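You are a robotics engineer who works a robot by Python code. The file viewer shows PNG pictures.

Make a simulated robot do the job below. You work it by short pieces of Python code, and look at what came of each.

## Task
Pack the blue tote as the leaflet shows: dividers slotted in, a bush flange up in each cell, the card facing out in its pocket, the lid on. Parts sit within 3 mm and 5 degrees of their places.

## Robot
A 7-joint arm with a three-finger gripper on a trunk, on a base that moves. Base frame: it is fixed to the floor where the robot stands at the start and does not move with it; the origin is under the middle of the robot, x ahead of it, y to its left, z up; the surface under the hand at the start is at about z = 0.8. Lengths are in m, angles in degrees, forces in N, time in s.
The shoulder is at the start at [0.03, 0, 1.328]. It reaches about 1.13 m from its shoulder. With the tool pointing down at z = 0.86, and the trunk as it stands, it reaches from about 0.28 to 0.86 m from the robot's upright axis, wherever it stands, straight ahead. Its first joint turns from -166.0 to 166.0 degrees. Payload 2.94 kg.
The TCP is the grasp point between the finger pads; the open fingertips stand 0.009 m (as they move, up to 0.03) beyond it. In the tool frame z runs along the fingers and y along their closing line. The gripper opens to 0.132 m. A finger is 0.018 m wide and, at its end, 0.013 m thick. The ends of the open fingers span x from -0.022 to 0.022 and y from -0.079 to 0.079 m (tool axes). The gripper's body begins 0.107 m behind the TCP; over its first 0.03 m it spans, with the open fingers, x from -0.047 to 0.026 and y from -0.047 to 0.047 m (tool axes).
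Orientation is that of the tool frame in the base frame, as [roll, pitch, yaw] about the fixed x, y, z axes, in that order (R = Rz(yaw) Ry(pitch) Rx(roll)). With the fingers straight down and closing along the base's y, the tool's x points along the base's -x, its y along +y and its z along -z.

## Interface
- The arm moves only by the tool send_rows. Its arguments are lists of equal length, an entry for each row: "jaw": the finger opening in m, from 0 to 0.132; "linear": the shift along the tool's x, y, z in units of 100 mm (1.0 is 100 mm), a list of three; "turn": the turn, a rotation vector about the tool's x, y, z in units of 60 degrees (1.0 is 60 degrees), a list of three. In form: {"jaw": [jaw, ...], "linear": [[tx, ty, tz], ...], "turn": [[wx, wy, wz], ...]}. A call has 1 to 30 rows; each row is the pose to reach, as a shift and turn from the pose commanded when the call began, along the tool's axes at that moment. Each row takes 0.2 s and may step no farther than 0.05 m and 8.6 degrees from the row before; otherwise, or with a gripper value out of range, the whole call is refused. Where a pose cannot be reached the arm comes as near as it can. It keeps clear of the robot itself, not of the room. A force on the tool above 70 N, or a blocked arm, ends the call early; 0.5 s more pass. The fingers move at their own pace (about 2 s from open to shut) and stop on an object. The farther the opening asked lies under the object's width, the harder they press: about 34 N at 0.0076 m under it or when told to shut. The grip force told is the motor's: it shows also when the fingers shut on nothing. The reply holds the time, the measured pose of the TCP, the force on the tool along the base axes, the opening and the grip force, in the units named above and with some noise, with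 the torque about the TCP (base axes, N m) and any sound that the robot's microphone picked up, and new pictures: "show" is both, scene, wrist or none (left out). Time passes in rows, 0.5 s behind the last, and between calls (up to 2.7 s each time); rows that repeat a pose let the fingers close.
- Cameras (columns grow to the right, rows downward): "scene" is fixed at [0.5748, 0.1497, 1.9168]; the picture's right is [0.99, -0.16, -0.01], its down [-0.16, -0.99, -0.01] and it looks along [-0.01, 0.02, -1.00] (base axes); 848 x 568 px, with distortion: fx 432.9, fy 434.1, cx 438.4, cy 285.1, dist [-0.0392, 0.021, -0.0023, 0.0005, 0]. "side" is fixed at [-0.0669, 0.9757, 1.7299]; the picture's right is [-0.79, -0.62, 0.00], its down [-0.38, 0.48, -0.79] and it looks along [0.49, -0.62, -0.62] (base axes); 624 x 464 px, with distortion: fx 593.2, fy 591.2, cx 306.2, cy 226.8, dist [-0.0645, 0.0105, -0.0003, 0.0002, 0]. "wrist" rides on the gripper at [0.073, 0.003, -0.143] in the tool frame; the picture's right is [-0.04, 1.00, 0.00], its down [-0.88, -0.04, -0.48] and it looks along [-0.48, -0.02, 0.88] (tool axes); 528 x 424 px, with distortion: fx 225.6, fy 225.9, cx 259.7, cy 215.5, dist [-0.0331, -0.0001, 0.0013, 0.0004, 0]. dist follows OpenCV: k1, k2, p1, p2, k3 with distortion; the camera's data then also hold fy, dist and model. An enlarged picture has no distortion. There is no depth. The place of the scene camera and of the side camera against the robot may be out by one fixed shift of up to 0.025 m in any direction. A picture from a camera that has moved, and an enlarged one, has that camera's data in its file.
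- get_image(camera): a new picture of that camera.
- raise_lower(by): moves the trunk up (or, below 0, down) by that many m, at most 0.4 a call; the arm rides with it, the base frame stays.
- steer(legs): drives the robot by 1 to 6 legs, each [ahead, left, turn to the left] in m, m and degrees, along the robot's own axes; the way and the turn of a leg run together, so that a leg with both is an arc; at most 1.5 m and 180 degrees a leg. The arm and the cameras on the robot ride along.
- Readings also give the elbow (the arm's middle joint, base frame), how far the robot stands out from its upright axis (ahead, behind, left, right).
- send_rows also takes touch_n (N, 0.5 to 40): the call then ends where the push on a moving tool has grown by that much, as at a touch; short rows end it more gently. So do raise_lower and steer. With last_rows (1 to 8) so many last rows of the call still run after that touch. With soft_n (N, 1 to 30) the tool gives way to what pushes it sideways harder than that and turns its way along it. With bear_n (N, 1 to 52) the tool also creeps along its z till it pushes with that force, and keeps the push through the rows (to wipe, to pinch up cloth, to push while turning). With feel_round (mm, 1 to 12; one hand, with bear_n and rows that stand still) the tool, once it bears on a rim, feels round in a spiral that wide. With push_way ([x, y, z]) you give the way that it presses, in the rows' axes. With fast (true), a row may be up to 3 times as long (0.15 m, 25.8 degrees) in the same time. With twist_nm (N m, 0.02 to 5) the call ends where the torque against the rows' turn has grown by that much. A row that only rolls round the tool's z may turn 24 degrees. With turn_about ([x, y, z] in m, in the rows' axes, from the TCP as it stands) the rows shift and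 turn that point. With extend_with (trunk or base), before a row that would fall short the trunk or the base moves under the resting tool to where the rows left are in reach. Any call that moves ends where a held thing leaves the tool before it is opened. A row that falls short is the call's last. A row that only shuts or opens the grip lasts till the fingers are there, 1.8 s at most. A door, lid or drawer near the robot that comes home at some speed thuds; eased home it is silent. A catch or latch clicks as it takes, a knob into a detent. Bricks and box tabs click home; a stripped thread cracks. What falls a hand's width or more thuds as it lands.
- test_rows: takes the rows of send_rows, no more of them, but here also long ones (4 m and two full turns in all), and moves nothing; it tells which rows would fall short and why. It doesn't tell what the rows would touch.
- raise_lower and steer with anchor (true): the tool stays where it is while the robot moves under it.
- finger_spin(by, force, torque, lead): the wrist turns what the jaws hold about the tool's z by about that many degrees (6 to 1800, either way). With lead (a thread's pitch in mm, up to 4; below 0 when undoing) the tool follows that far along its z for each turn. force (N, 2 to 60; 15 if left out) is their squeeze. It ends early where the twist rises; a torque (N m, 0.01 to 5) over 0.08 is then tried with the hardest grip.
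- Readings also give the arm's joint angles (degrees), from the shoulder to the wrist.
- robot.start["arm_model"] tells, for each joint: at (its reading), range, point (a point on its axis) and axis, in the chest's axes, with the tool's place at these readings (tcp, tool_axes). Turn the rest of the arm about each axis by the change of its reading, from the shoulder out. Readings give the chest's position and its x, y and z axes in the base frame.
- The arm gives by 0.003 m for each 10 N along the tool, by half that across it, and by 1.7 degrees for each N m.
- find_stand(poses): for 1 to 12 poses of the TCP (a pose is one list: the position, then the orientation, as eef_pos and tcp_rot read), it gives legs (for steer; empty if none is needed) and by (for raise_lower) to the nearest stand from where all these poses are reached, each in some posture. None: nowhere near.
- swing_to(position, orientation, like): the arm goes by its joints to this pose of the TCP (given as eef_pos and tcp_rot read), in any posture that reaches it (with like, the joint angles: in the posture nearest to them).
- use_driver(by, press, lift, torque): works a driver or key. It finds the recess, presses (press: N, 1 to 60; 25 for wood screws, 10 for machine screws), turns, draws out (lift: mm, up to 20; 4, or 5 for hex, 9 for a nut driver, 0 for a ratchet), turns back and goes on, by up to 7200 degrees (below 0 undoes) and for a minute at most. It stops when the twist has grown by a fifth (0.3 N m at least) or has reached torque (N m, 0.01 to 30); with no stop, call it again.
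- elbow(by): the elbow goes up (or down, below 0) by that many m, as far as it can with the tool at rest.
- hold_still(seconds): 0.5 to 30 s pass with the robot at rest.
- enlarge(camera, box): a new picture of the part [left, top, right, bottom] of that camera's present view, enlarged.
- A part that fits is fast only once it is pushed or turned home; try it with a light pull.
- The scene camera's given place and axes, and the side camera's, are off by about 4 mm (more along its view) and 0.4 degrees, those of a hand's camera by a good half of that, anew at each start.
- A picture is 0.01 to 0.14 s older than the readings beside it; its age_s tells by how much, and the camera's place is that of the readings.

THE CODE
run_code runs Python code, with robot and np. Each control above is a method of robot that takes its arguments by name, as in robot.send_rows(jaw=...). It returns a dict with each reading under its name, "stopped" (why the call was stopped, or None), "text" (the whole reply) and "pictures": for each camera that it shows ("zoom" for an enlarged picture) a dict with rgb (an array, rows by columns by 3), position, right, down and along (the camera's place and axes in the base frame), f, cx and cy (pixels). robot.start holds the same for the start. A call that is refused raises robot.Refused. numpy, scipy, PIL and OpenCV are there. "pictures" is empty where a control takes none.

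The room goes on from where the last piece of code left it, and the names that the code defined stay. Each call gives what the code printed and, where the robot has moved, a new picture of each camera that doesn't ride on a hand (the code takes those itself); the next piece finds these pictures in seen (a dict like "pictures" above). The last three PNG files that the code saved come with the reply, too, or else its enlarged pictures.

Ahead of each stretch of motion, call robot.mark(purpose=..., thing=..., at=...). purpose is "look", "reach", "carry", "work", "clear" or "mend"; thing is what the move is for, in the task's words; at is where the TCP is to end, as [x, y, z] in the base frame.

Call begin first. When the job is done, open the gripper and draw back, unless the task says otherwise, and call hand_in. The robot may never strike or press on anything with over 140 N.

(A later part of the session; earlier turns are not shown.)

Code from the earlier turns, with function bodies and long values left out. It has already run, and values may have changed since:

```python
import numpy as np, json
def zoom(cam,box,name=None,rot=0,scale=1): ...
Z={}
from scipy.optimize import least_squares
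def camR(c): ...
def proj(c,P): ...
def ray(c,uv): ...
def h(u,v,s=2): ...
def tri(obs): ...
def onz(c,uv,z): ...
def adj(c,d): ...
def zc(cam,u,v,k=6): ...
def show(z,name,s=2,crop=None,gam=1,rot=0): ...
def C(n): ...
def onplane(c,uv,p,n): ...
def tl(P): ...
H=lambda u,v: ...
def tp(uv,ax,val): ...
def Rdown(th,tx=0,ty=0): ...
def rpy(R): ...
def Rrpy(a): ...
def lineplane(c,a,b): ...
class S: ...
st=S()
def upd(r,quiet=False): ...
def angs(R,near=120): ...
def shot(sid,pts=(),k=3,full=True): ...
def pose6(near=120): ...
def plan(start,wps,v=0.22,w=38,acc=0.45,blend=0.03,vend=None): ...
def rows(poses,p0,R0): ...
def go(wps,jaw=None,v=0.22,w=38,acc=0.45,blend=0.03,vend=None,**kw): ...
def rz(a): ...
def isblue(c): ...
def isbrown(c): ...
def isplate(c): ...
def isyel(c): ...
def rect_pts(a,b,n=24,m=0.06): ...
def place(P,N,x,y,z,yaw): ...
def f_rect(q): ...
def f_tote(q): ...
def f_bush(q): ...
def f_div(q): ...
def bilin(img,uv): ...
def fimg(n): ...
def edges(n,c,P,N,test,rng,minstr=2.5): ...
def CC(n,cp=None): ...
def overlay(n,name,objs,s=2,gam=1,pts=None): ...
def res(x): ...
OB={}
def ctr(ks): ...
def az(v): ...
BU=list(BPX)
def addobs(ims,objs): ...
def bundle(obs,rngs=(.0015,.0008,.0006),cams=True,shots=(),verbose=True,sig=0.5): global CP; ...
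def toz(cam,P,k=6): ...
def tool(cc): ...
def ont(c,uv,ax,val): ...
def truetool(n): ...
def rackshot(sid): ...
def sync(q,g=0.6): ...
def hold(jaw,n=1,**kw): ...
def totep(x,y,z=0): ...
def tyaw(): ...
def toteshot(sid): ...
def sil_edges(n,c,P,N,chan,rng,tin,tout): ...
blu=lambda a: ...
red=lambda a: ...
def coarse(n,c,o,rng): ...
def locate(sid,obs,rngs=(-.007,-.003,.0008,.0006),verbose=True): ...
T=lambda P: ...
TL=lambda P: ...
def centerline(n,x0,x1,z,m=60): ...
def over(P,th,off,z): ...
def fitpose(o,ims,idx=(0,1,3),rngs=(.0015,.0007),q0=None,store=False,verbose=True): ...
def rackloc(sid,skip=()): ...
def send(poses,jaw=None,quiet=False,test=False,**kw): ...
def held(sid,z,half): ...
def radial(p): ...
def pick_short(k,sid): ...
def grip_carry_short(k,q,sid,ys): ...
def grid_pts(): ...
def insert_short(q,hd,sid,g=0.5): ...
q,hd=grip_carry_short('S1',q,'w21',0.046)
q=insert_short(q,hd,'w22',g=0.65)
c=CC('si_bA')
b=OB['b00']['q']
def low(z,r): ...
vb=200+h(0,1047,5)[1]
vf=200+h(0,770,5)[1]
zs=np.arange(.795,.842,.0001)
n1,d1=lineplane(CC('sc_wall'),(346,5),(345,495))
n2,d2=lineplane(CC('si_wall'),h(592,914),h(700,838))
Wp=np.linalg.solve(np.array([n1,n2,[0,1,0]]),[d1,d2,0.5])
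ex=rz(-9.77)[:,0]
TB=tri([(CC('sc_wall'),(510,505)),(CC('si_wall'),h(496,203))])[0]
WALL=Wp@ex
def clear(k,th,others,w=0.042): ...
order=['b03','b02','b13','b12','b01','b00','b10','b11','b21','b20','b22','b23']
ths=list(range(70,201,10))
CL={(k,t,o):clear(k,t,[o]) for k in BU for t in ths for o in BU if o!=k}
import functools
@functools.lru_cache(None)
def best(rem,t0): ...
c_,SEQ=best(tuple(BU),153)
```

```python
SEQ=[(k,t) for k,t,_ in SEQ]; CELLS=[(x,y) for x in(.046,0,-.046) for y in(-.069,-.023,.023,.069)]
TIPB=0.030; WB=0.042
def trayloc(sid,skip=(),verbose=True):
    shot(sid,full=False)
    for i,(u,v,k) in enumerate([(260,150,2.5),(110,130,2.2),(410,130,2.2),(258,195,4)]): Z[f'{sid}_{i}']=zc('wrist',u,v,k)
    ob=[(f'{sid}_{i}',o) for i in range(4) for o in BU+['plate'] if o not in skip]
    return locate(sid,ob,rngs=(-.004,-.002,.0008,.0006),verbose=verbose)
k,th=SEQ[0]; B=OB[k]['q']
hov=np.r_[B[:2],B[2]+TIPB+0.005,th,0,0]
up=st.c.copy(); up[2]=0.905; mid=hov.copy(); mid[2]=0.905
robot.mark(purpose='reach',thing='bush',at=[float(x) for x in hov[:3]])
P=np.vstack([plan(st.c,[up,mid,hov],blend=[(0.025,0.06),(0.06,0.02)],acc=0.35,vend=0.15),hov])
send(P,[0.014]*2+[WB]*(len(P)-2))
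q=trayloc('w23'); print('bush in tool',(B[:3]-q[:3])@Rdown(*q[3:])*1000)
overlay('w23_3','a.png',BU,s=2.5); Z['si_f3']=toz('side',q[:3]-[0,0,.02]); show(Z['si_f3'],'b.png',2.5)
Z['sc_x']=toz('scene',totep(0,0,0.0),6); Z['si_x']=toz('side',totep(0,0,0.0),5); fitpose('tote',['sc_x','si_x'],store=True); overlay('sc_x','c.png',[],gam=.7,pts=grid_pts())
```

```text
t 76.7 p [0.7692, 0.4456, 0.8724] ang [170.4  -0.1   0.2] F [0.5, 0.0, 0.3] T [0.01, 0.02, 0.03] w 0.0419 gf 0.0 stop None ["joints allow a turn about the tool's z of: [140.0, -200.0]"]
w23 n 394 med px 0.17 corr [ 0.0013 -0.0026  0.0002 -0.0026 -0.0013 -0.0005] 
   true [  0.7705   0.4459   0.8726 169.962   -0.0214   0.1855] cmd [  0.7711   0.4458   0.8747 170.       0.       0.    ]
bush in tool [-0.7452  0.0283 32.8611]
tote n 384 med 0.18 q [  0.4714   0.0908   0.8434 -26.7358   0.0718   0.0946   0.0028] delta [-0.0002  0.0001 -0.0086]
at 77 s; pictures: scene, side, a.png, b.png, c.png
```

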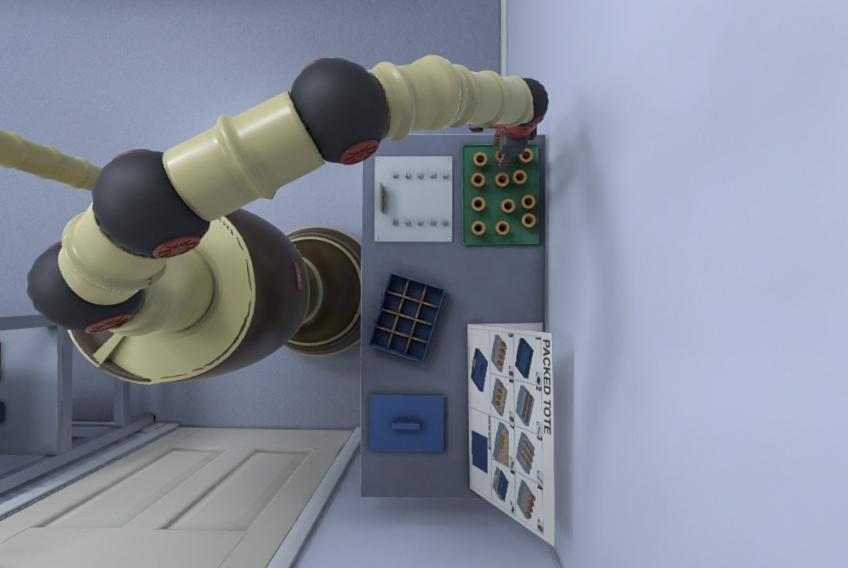

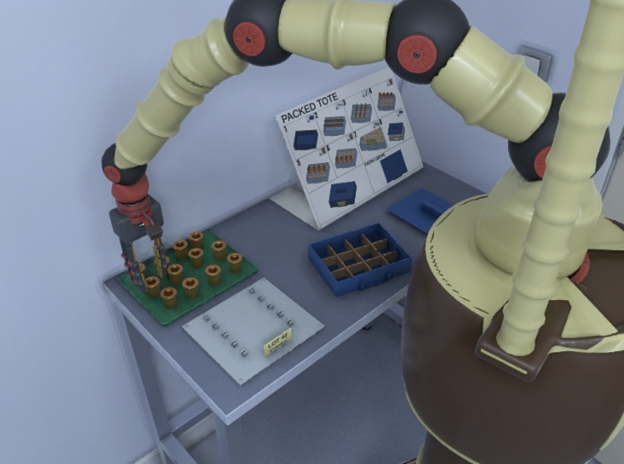

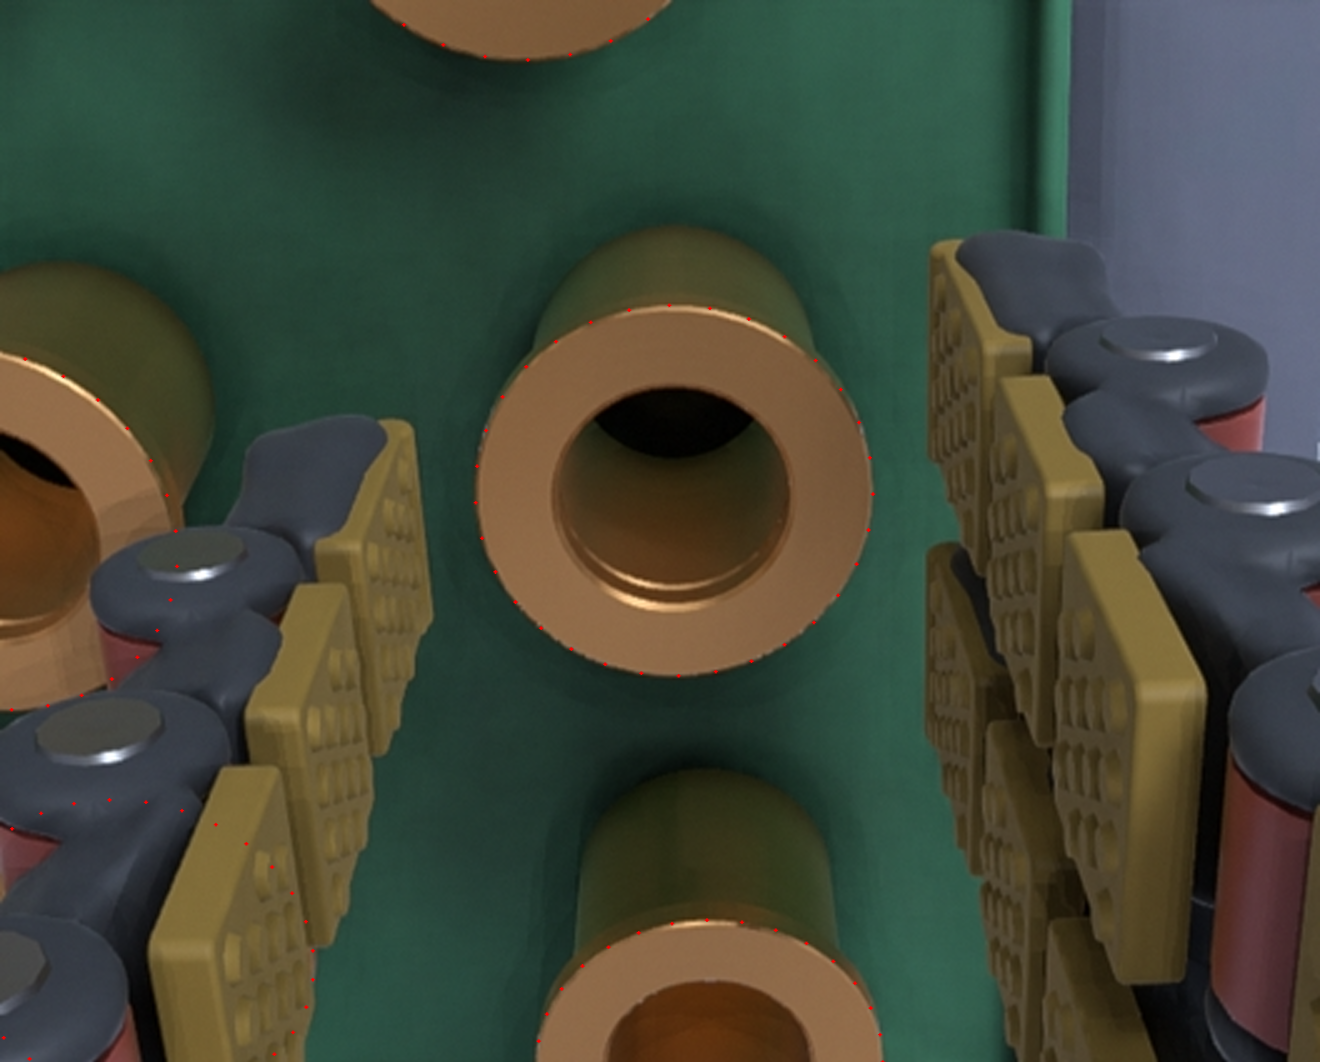

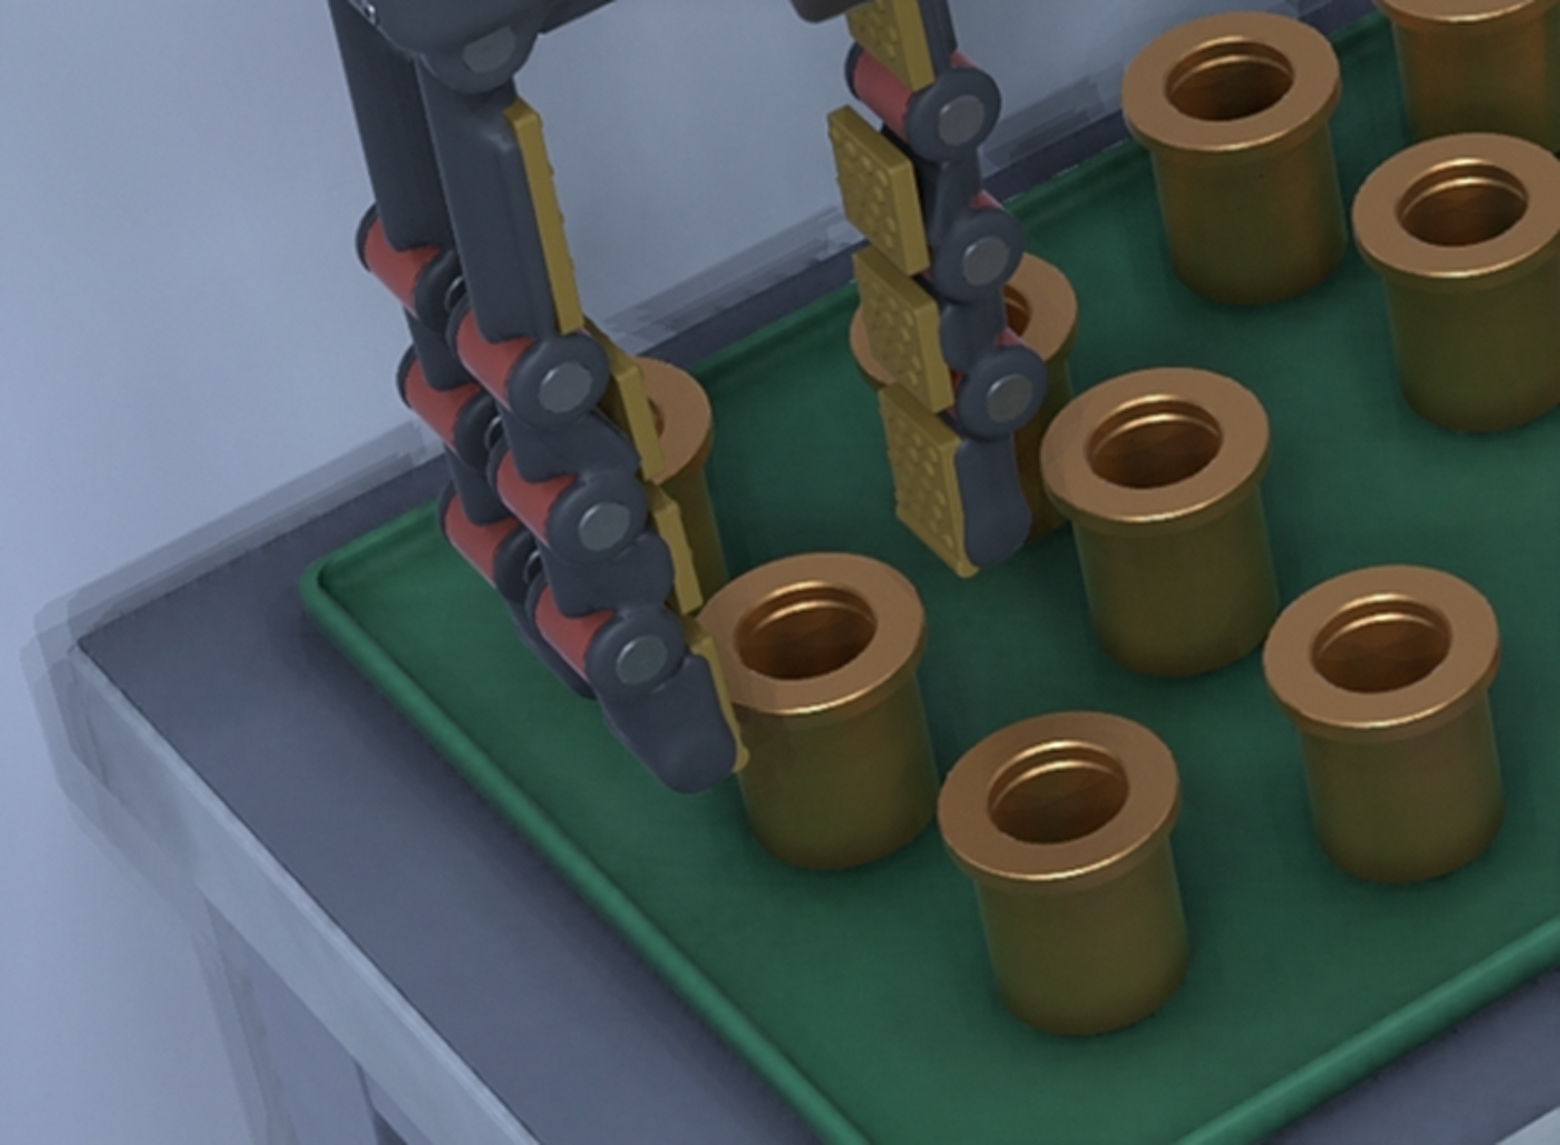

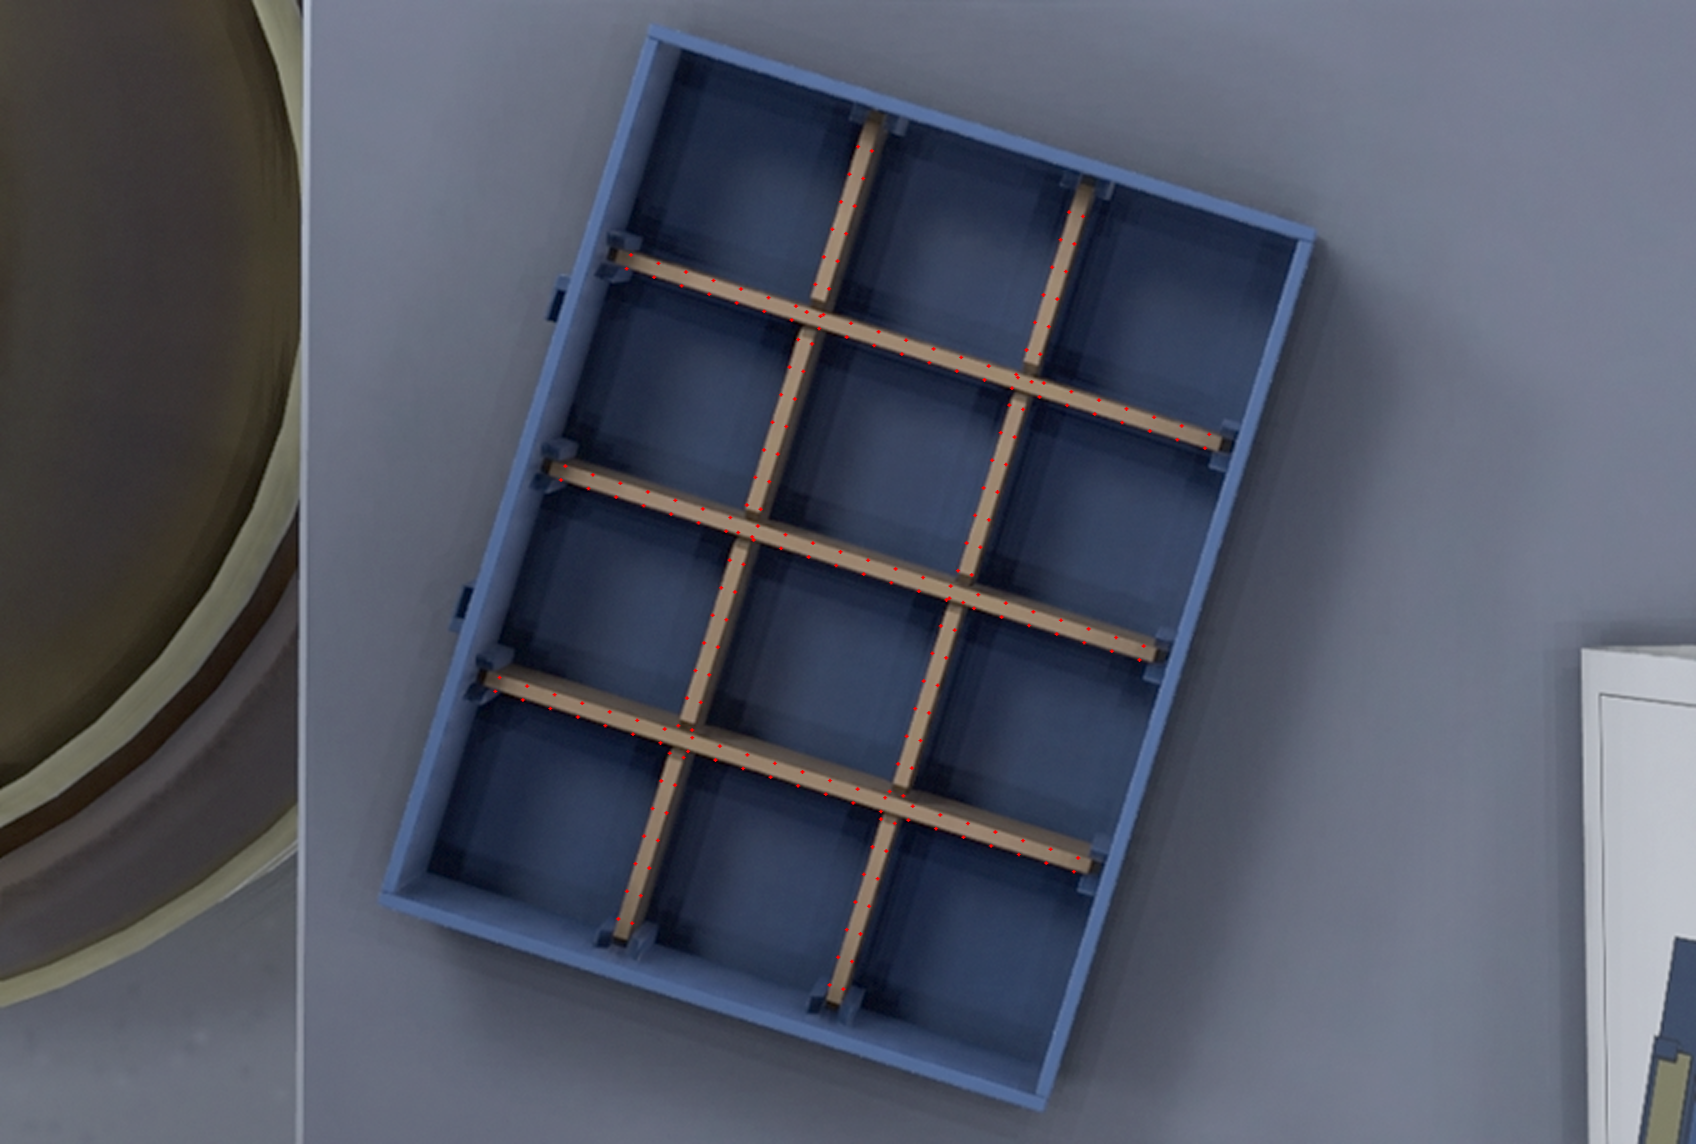

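```python
p,R=truetool('w23_3'); T=lambda P:(P-p)@R*1000; cw=CC('w23_3'); cs=CC('si_f3')
for nm,a,b in [('thumb pad tip corner',(409,423),(965,576)),('pair pad tip corner',(935,245),(744,767)),('thumb pin1',(193,552),(1008,397)),('pair pin1',(1159,337),(641,659)),('thumb pin2',(98,728),(985,260))]:
    P,e=tri([(cw,H(*a)),(cs,H(*b))]); print(nm,T(P),np.round(e,2))
print(ont(cw,H(350,415),0,9),ont(cw,H(1000,231),0,22),ont(cw,H(935,245),0,21.5),ont(cw,H(409,423),0,8.5))
print(st.r['joint angles'])
```

```text
thumb pad tip corner [  8.5056 -21.6129  29.1073] [0.33 0.33]
pair pad tip corner [20.873  21.9163 30.361 ] [0.17 0.17]
thumb pin1 [ 10.3302 -33.3093  -0.2391] [0.06 0.06]
pair pin1 [22.9336 33.7011  0.0711] [0.03 0.03]
thumb pin2 [ 10.1504 -34.1904 -25.9056] [0.05 0.05]
[  9.     -26.1949  29.8412] [22.     26.8547 29.9567] [21.5    21.5903 28.5914] [  8.5    -21.2605  28.7406]
[-18.3, 58.9, 22.7, 58.1, 0.3, 40.1, 27.6]
at 77 s; pictures: none, as the robot has not moved
```

```python
GZ=0.0247; JB=0.028
def bush_in_hand(n,z0=GZ,verbose=True):
    """flange centre in the tool frame, from its outer and inner circles"""
    p,R=truetool(n); c=CC(n); x=np.array([0,0,z0,0,0]); t=np.linspace(0,2*np.pi,48,endpoint=False); U=np.c_[np.cos(t),np.sin(t),0*t]
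    def pts(x): return p+(x[:3]+U*.0169)@R.T
    for rng in(-.004,-.0015,.0007,.0005):
        if rng<0: 
            img=fimg(n); uv=proj(c,pts(x)); ce=proj(c,p+R@x[:3])[0]; nn=uv-ce; nn/=np.linalg.norm(nn,axis=1)[:,None]
            Rr=-rng*c['f']/.18; s=np.arange(-Rr-2,Rr+2.01,.5); pr=bilin(img,uv[:,None]+nn[:,None]*s[None,:,None]); v=pr[...,0]
            g=v[:,:-4]-v[:,4:]; j=np.argmax(g,1); e=uv+nn*s[2:-2][j][:,None]; ok=(g.max(1)>10)&isbrown(bilin(img,e-nn*6)); i=np.where(ok)[0]; e=e[i]; nn=nn[i]
        else: i,e,nn=edges(n,c,pts(x),U@R.T,lambda a:a[:,0]>a[:,2]*1.2,rng)
        s=least_squares(lambda y:np.r_[np.sum((proj(c,pts(y)[i])-e)*nn,1)/.5,(y[2]-z0)/.001],x[:3],loss='cauchy',x_scale=1e-3); x[:3]=s.x
    if verbose: print('bush in hand',x[:3]*1000,'n',len(i),'med',round(float(np.median(np.abs(s.fun)))*.5,2))
    return x[:3]
sync(q,0.6); tgt=np.r_[B[:2],B[2]+GZ,th,0,0]
robot.mark(purpose='reach',thing='bush',at=[float(x) for x in tgt[:3]])
P=plan(st.c,[tgt],v=0.04,acc=0.15)
send(np.vstack([P,tgt,tgt]),[WB]*len(P)+[WB,JB])
if st.r['grip_force']<12: hold(JB)
q=trayloc('w24',skip=[k]); print('bush in tool',(B[:3]-q[:3])@Rdown(*q[3:])*1000); hb=bush_in_hand('w24_3')
overlay('w24_3','a.png',BU,s=2.5); Z['si_f3']=toz('side',q[:3]-[0,0,.02]); show(Z['si_f3'],'b.png',2.5)
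```

```text
t 79.6 p [0.7695, 0.4463, 0.8618] ang [170.4   0.    0.3] F [-0.3, -0.2, 0.4] T [0.0, -0.04, 0.0] w 0.0333 gf 19.3 stop None ['mean force: [-0.01, -0.15, 0.15]', "joints allow a turn about the tool's z of: [140.0, -200.0]"]
w24 n 315 med px 0.16 corr [ 0.0007 -0.0023  0.0012 -0.0015 -0.0009  0.0013] 
   true [  0.7714   0.446    0.8624 169.9713   0.1      0.2847] cmd [  0.7711   0.4458   0.8644 170.       0.       0.    ]
bush in tool [ 0.1397 -0.1795 22.6405]
bush in hand [ 0.2941  0.3227 22.2279] n 48 med 0.2
at 80 s; pictures: scene, side, a.png, b.png
```

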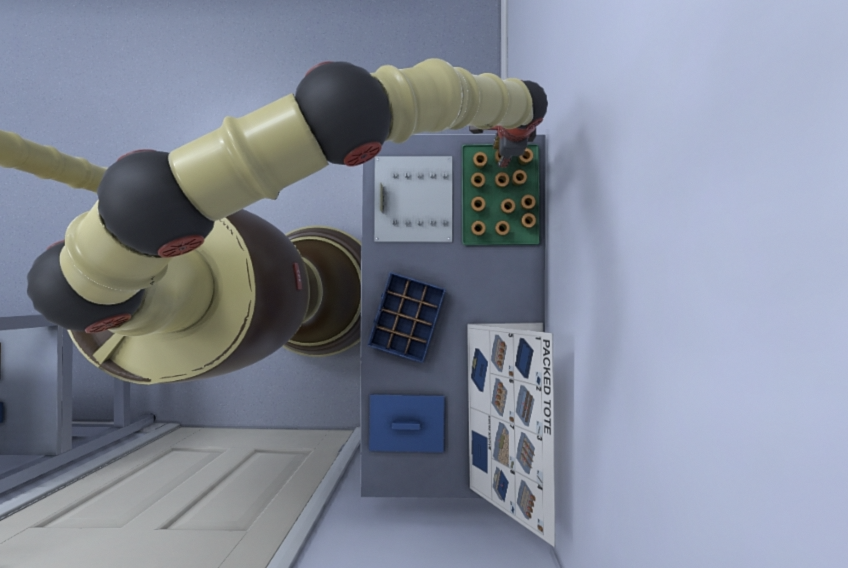

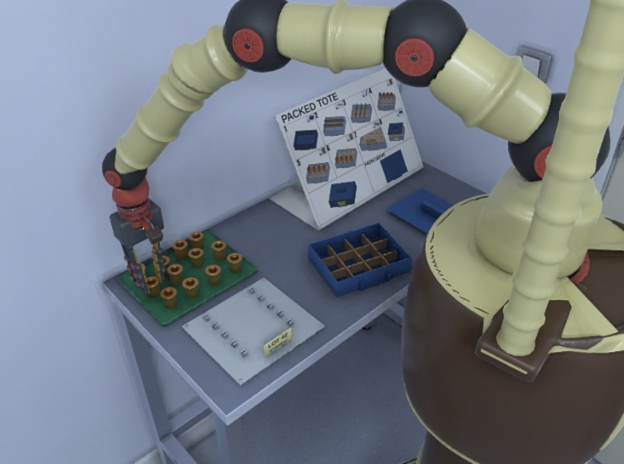

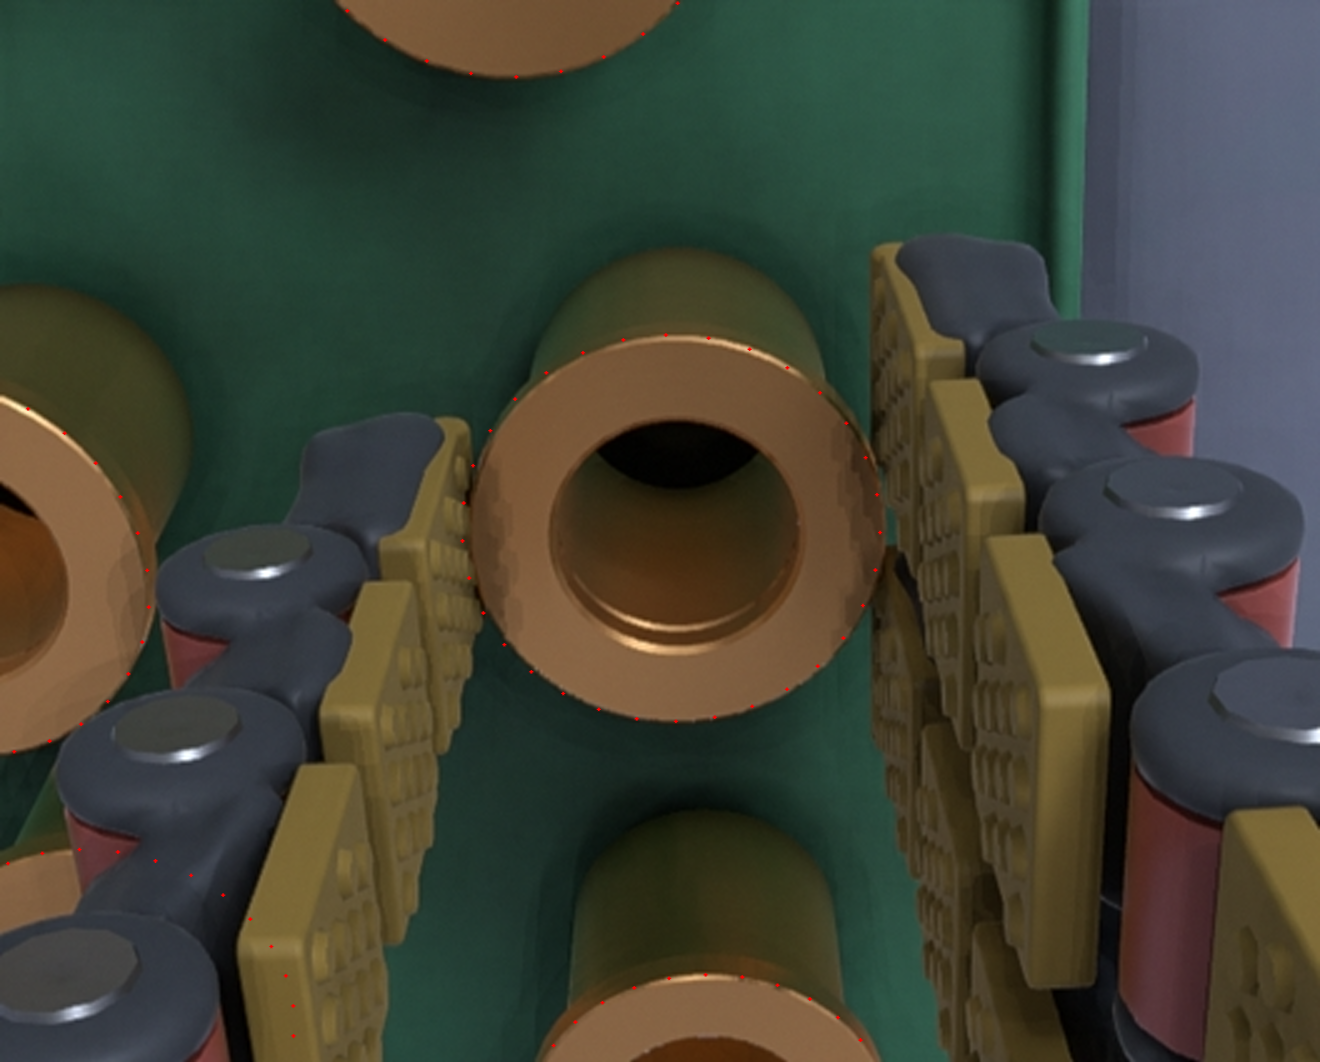

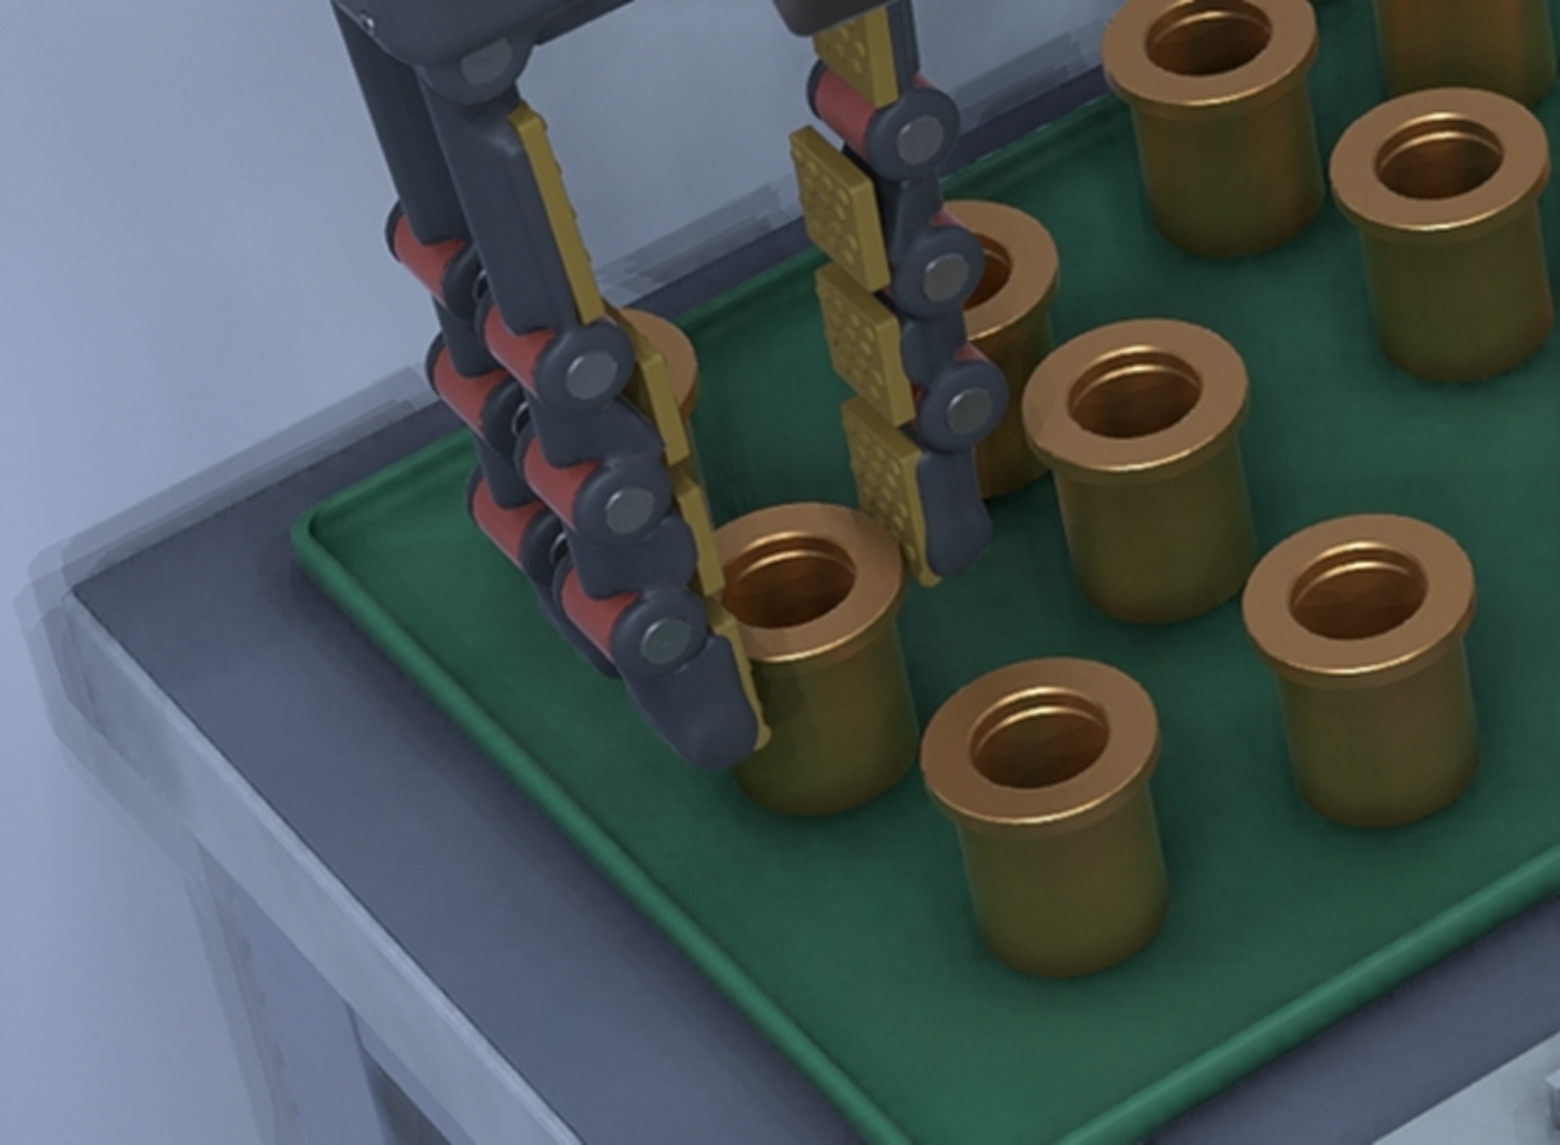

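```python
def sendb(P,jaw,bias,**kw):
    """bias: how far the arm is known to land off (true minus commanded) on this trip"""
    s=np.r_[0,np.cumsum(np.linalg.norm(np.diff(P[:,:2],axis=0),axis=1))]; s=s/max(s[-1],1e-9)
    Q=P.copy(); Q[:,:3]-=s[:,None]*np.array(bias); r=send(Q,jaw,**kw)
    if not r['stopped']: st.c=P[-1].copy()
    return r
PL=[]   # bushes placed
def toteloc(sid,verbose=True):
    shot(sid,full=False)
    for i,(u,v,kk) in enumerate([(260,110,2.2),(130,140,2.),(390,140,2.),(260,240,2.),(258,195,4)]): Z[f'{sid}_{i}']=zc('wrist',u,v,kk)
    ob=[(f'{sid}_{i}',o) for i in range(4) for o in ['tote']+PL]
    return locate(sid,ob,verbose=verbose)
def carry_bush(q,hb,cell,sid,bias,th=None):
    sync(q,1.0); th=st.c[3] if th is None else th
    hov=over(totep(*cell),th,hb[:2],OB['tote']['q'][2]+TIPB+0.006)
    up=st.c.copy(); up[2]=0.935; mid=hov.copy(); mid[2]=0.94
    robot.mark(purpose='carry',thing='bush',at=[float(x) for x in hov[:3]])
    P=plan(st.c,[up,mid,hov],blend=[(0.032,0.07),(0.07,0.028)],acc=0.35,vend=0.15,w=41)
    sendb(P,None,bias)
    q=toteloc(sid); hb=bush_in_hand(sid+'_4',hb[2]); print('bush in tote',TL(q[:3]+Rdown(*q[3:])@hb),'err',(q-st.c)[:3]*1000)
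    return q,hb
BU.remove(k)
q,hb=carry_bush(q,hb,CELLS[0],'w25',[0,0,0.0015])
overlay('w25_0','a.png',['tote']); show(Z['w25_4'],'b.png',2); Z['si_x']=toz('side',q[:3]-[0,0,.03],6); show(Z['si_x'],'c.png',2,gam=.7)
```

```text
t 84.9 p [0.4829, 0.0075, 0.879] ang [170.3   0.1   0.1] F [-0.6, -0.1, -0.4] T [0.0, -0.02, -0.01] w 0.0333 gf 19.8 stop None ["joints allow a turn about the tool's z of: [190.0, -150.0]"]
w25 n 231 med px 0.27 corr [-0.0008  0.0017 -0.0006 -0.0028 -0.0008  0.0011] 
   true [  0.4823   0.0088   0.8784 169.9133   0.298    0.1119] cmd [  0.4817   0.0081   0.8794 169.9713   0.       0.    ]
bush in hand [ 0.2799  0.2767 22.1777] n 48 med 0.15
bush in tote [ 46.2459 -68.2796  12.8444] err [ 0.6003  0.6863 -0.9773]
at 85 s; pictures: scene, side, a.png, b.png, c.png
```

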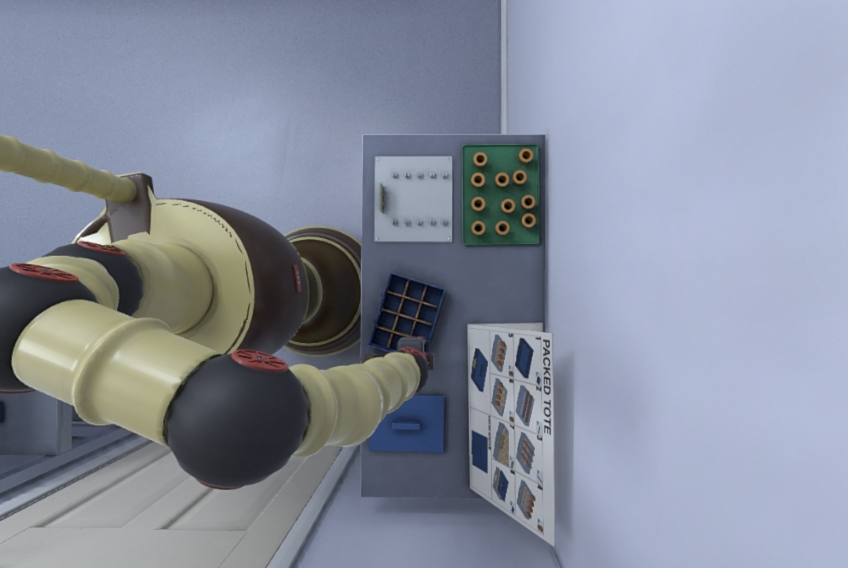

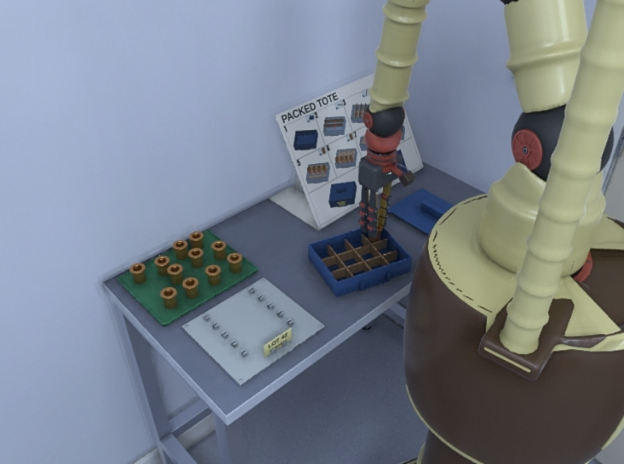

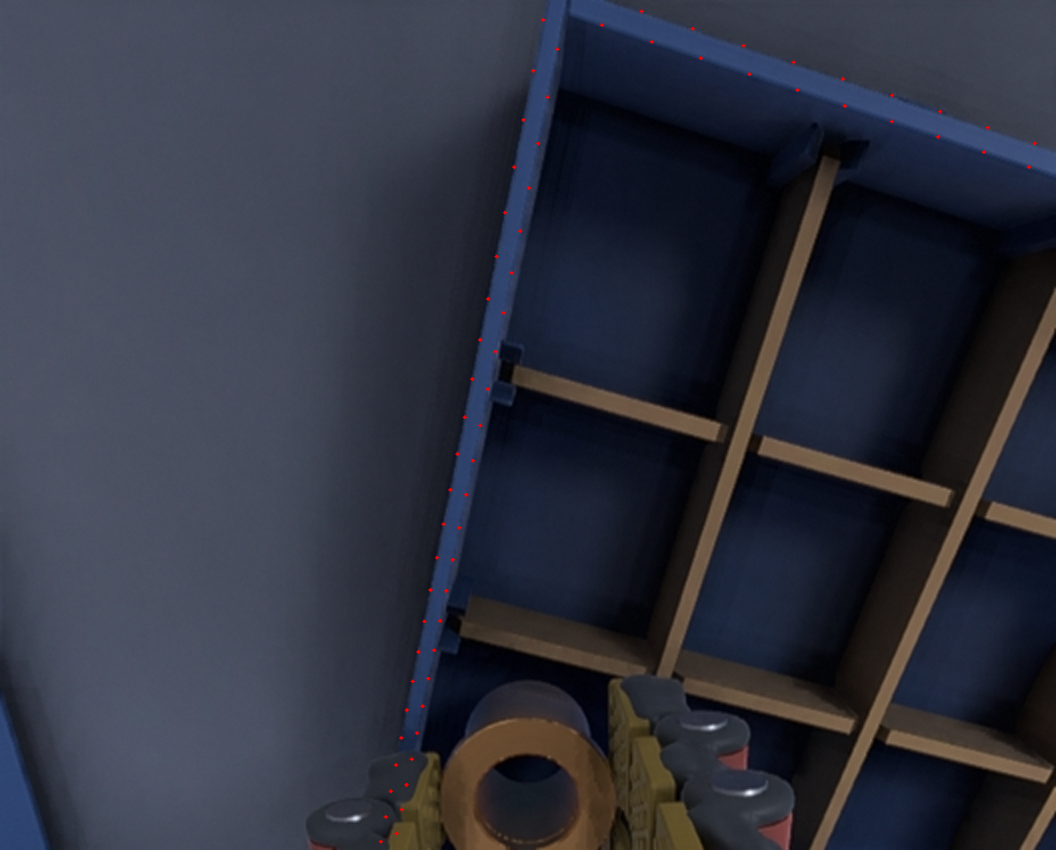

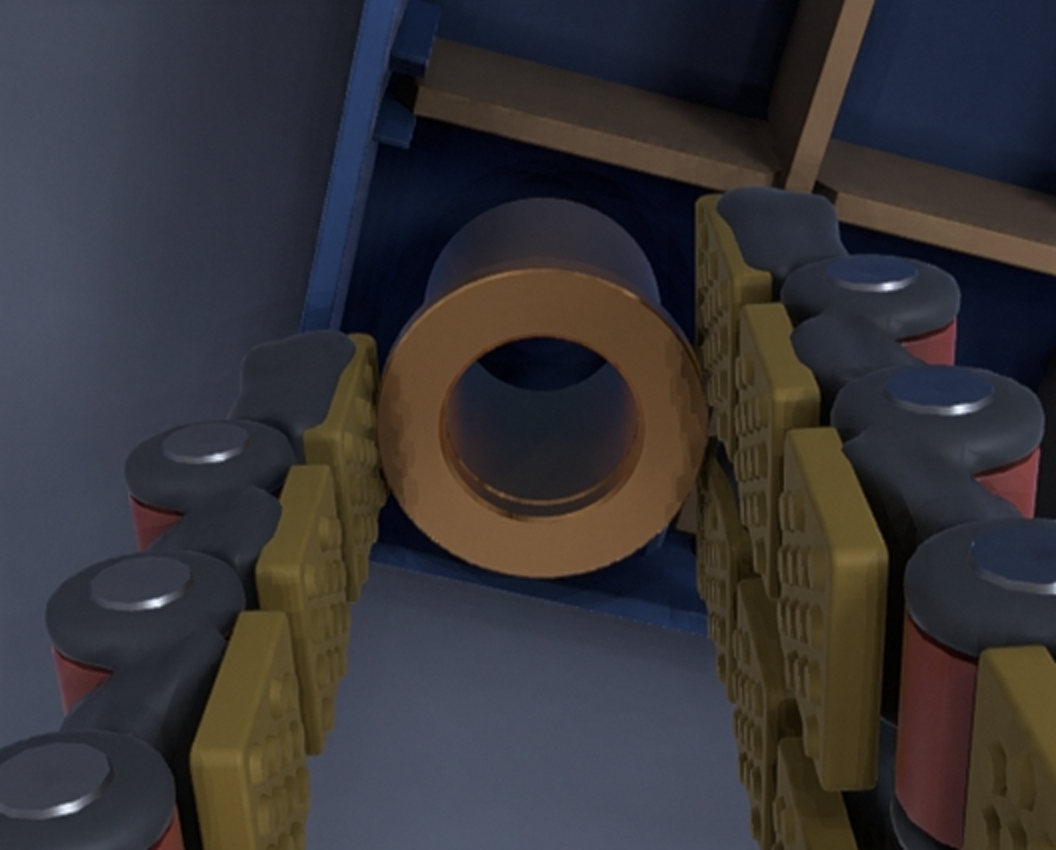

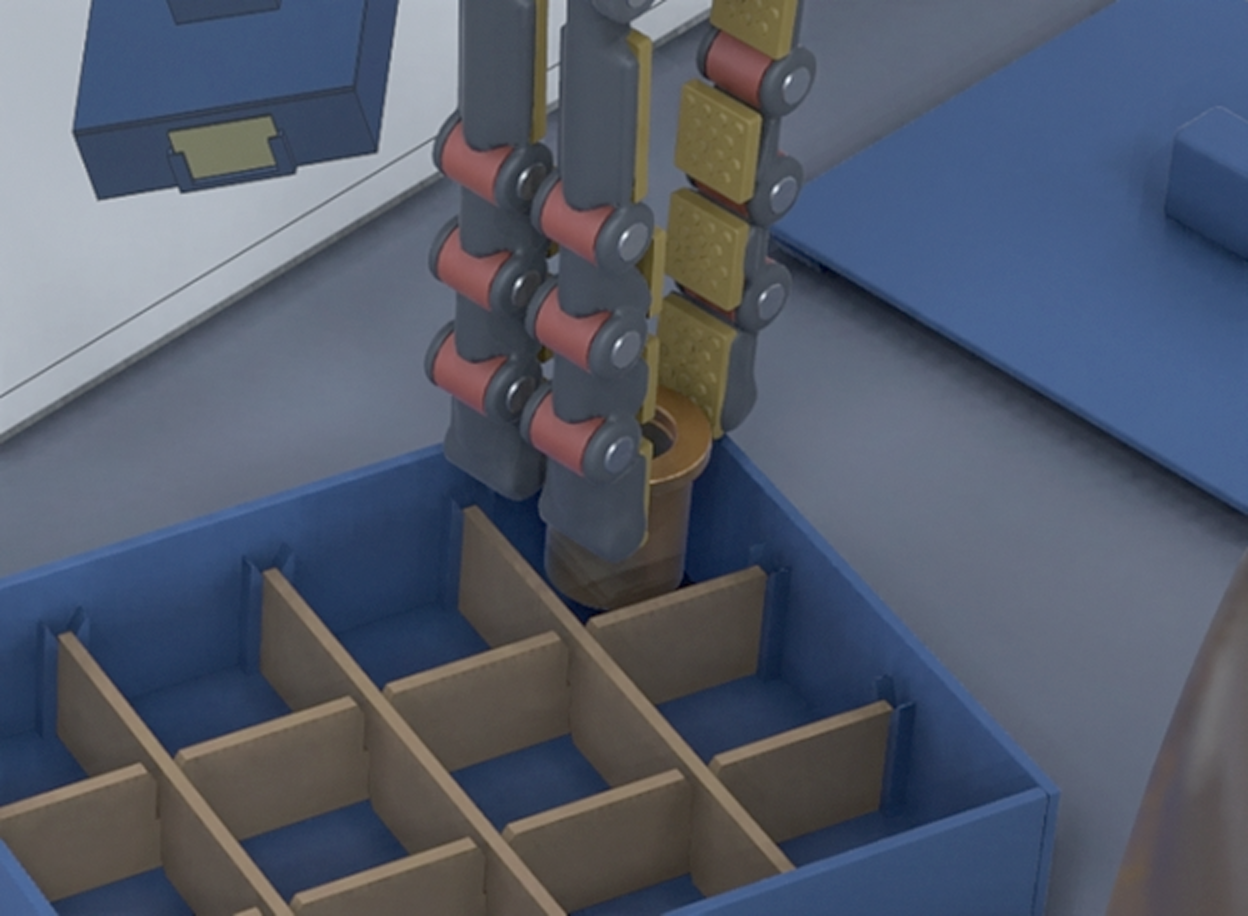

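```python
CELLS=[(x,y) for x in(.0463,0,-.0463) for y in(-.0693,-.023,.023,.0693)]
def release_bush(q,hb,cell,sid,name):
    sync(q,0.6); tgt=over(totep(*cell),st.c[3],hb[:2],OB['tote']['q'][2]+TIPB+0.0012)
    robot.mark(purpose='carry',thing='bush',at=[float(x) for x in tgt[:3]])
    P=plan(st.c,[tgt],v=0.03,acc=0.12)
    send(np.vstack([P,tgt,tgt]),[JB]*len(P)+[JB,WB])
    q=toteloc(sid)
    OB[name]['q']=np.r_[totep(*cell,-0.0047),.0169]
    n=sid+'_4'; p,R=truetool(n); x=bush_in_hand(n,((OB[name]['q'][:3]-p)@R)[2],verbose=False); OB[name]['q'][:3]=p+R@x
    print('tool in tote',TL(q[:3]),'bush landed',TL(OB[name]['q'][:3]),'off',TL(OB[name]['q'][:3])[:2]-np.array(cell)*1000)
    PL.append(name); return q
q=release_bush(q,hb,CELLS[0],'w26',k)
overlay('w26_4','b.png',PL+['tote']); Z['si_x']=toz('side',q[:3]-[0,0,.03],6); overlay('si_x','c.png',PL,gam=.7)
```

```text
t 86.2 p [0.481, 0.0049, 0.8745] ang [170.3  -0.2  -0.1] F [-0.6, -0.3, -0.3] T [-0.01, 0.03, 0.01] w 0.0416 gf 0.1 stop None ['mean force: [-0.03, 0.05, -0.71]', "joints allow a turn about the tool's z of: [190.0, -150.0]"]
w26 n 241 med px 0.27 corr [-0.0005  0.0002  0.0001  0.0002 -0.0014 -0.0016] 
   true [  0.4811   0.0073   0.8743 169.9427  -0.2029  -0.1572] cmd [  0.4818   0.0077   0.8746 169.9365   0.       0.    ]
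tool in tote [ 46.1934 -70.249   30.9122] bush landed [ 44.8267 -70.1327  -4.226 ] off [-1.4733 -0.8327]
at 86 s; pictures: scene, side, b.png, c.png
```

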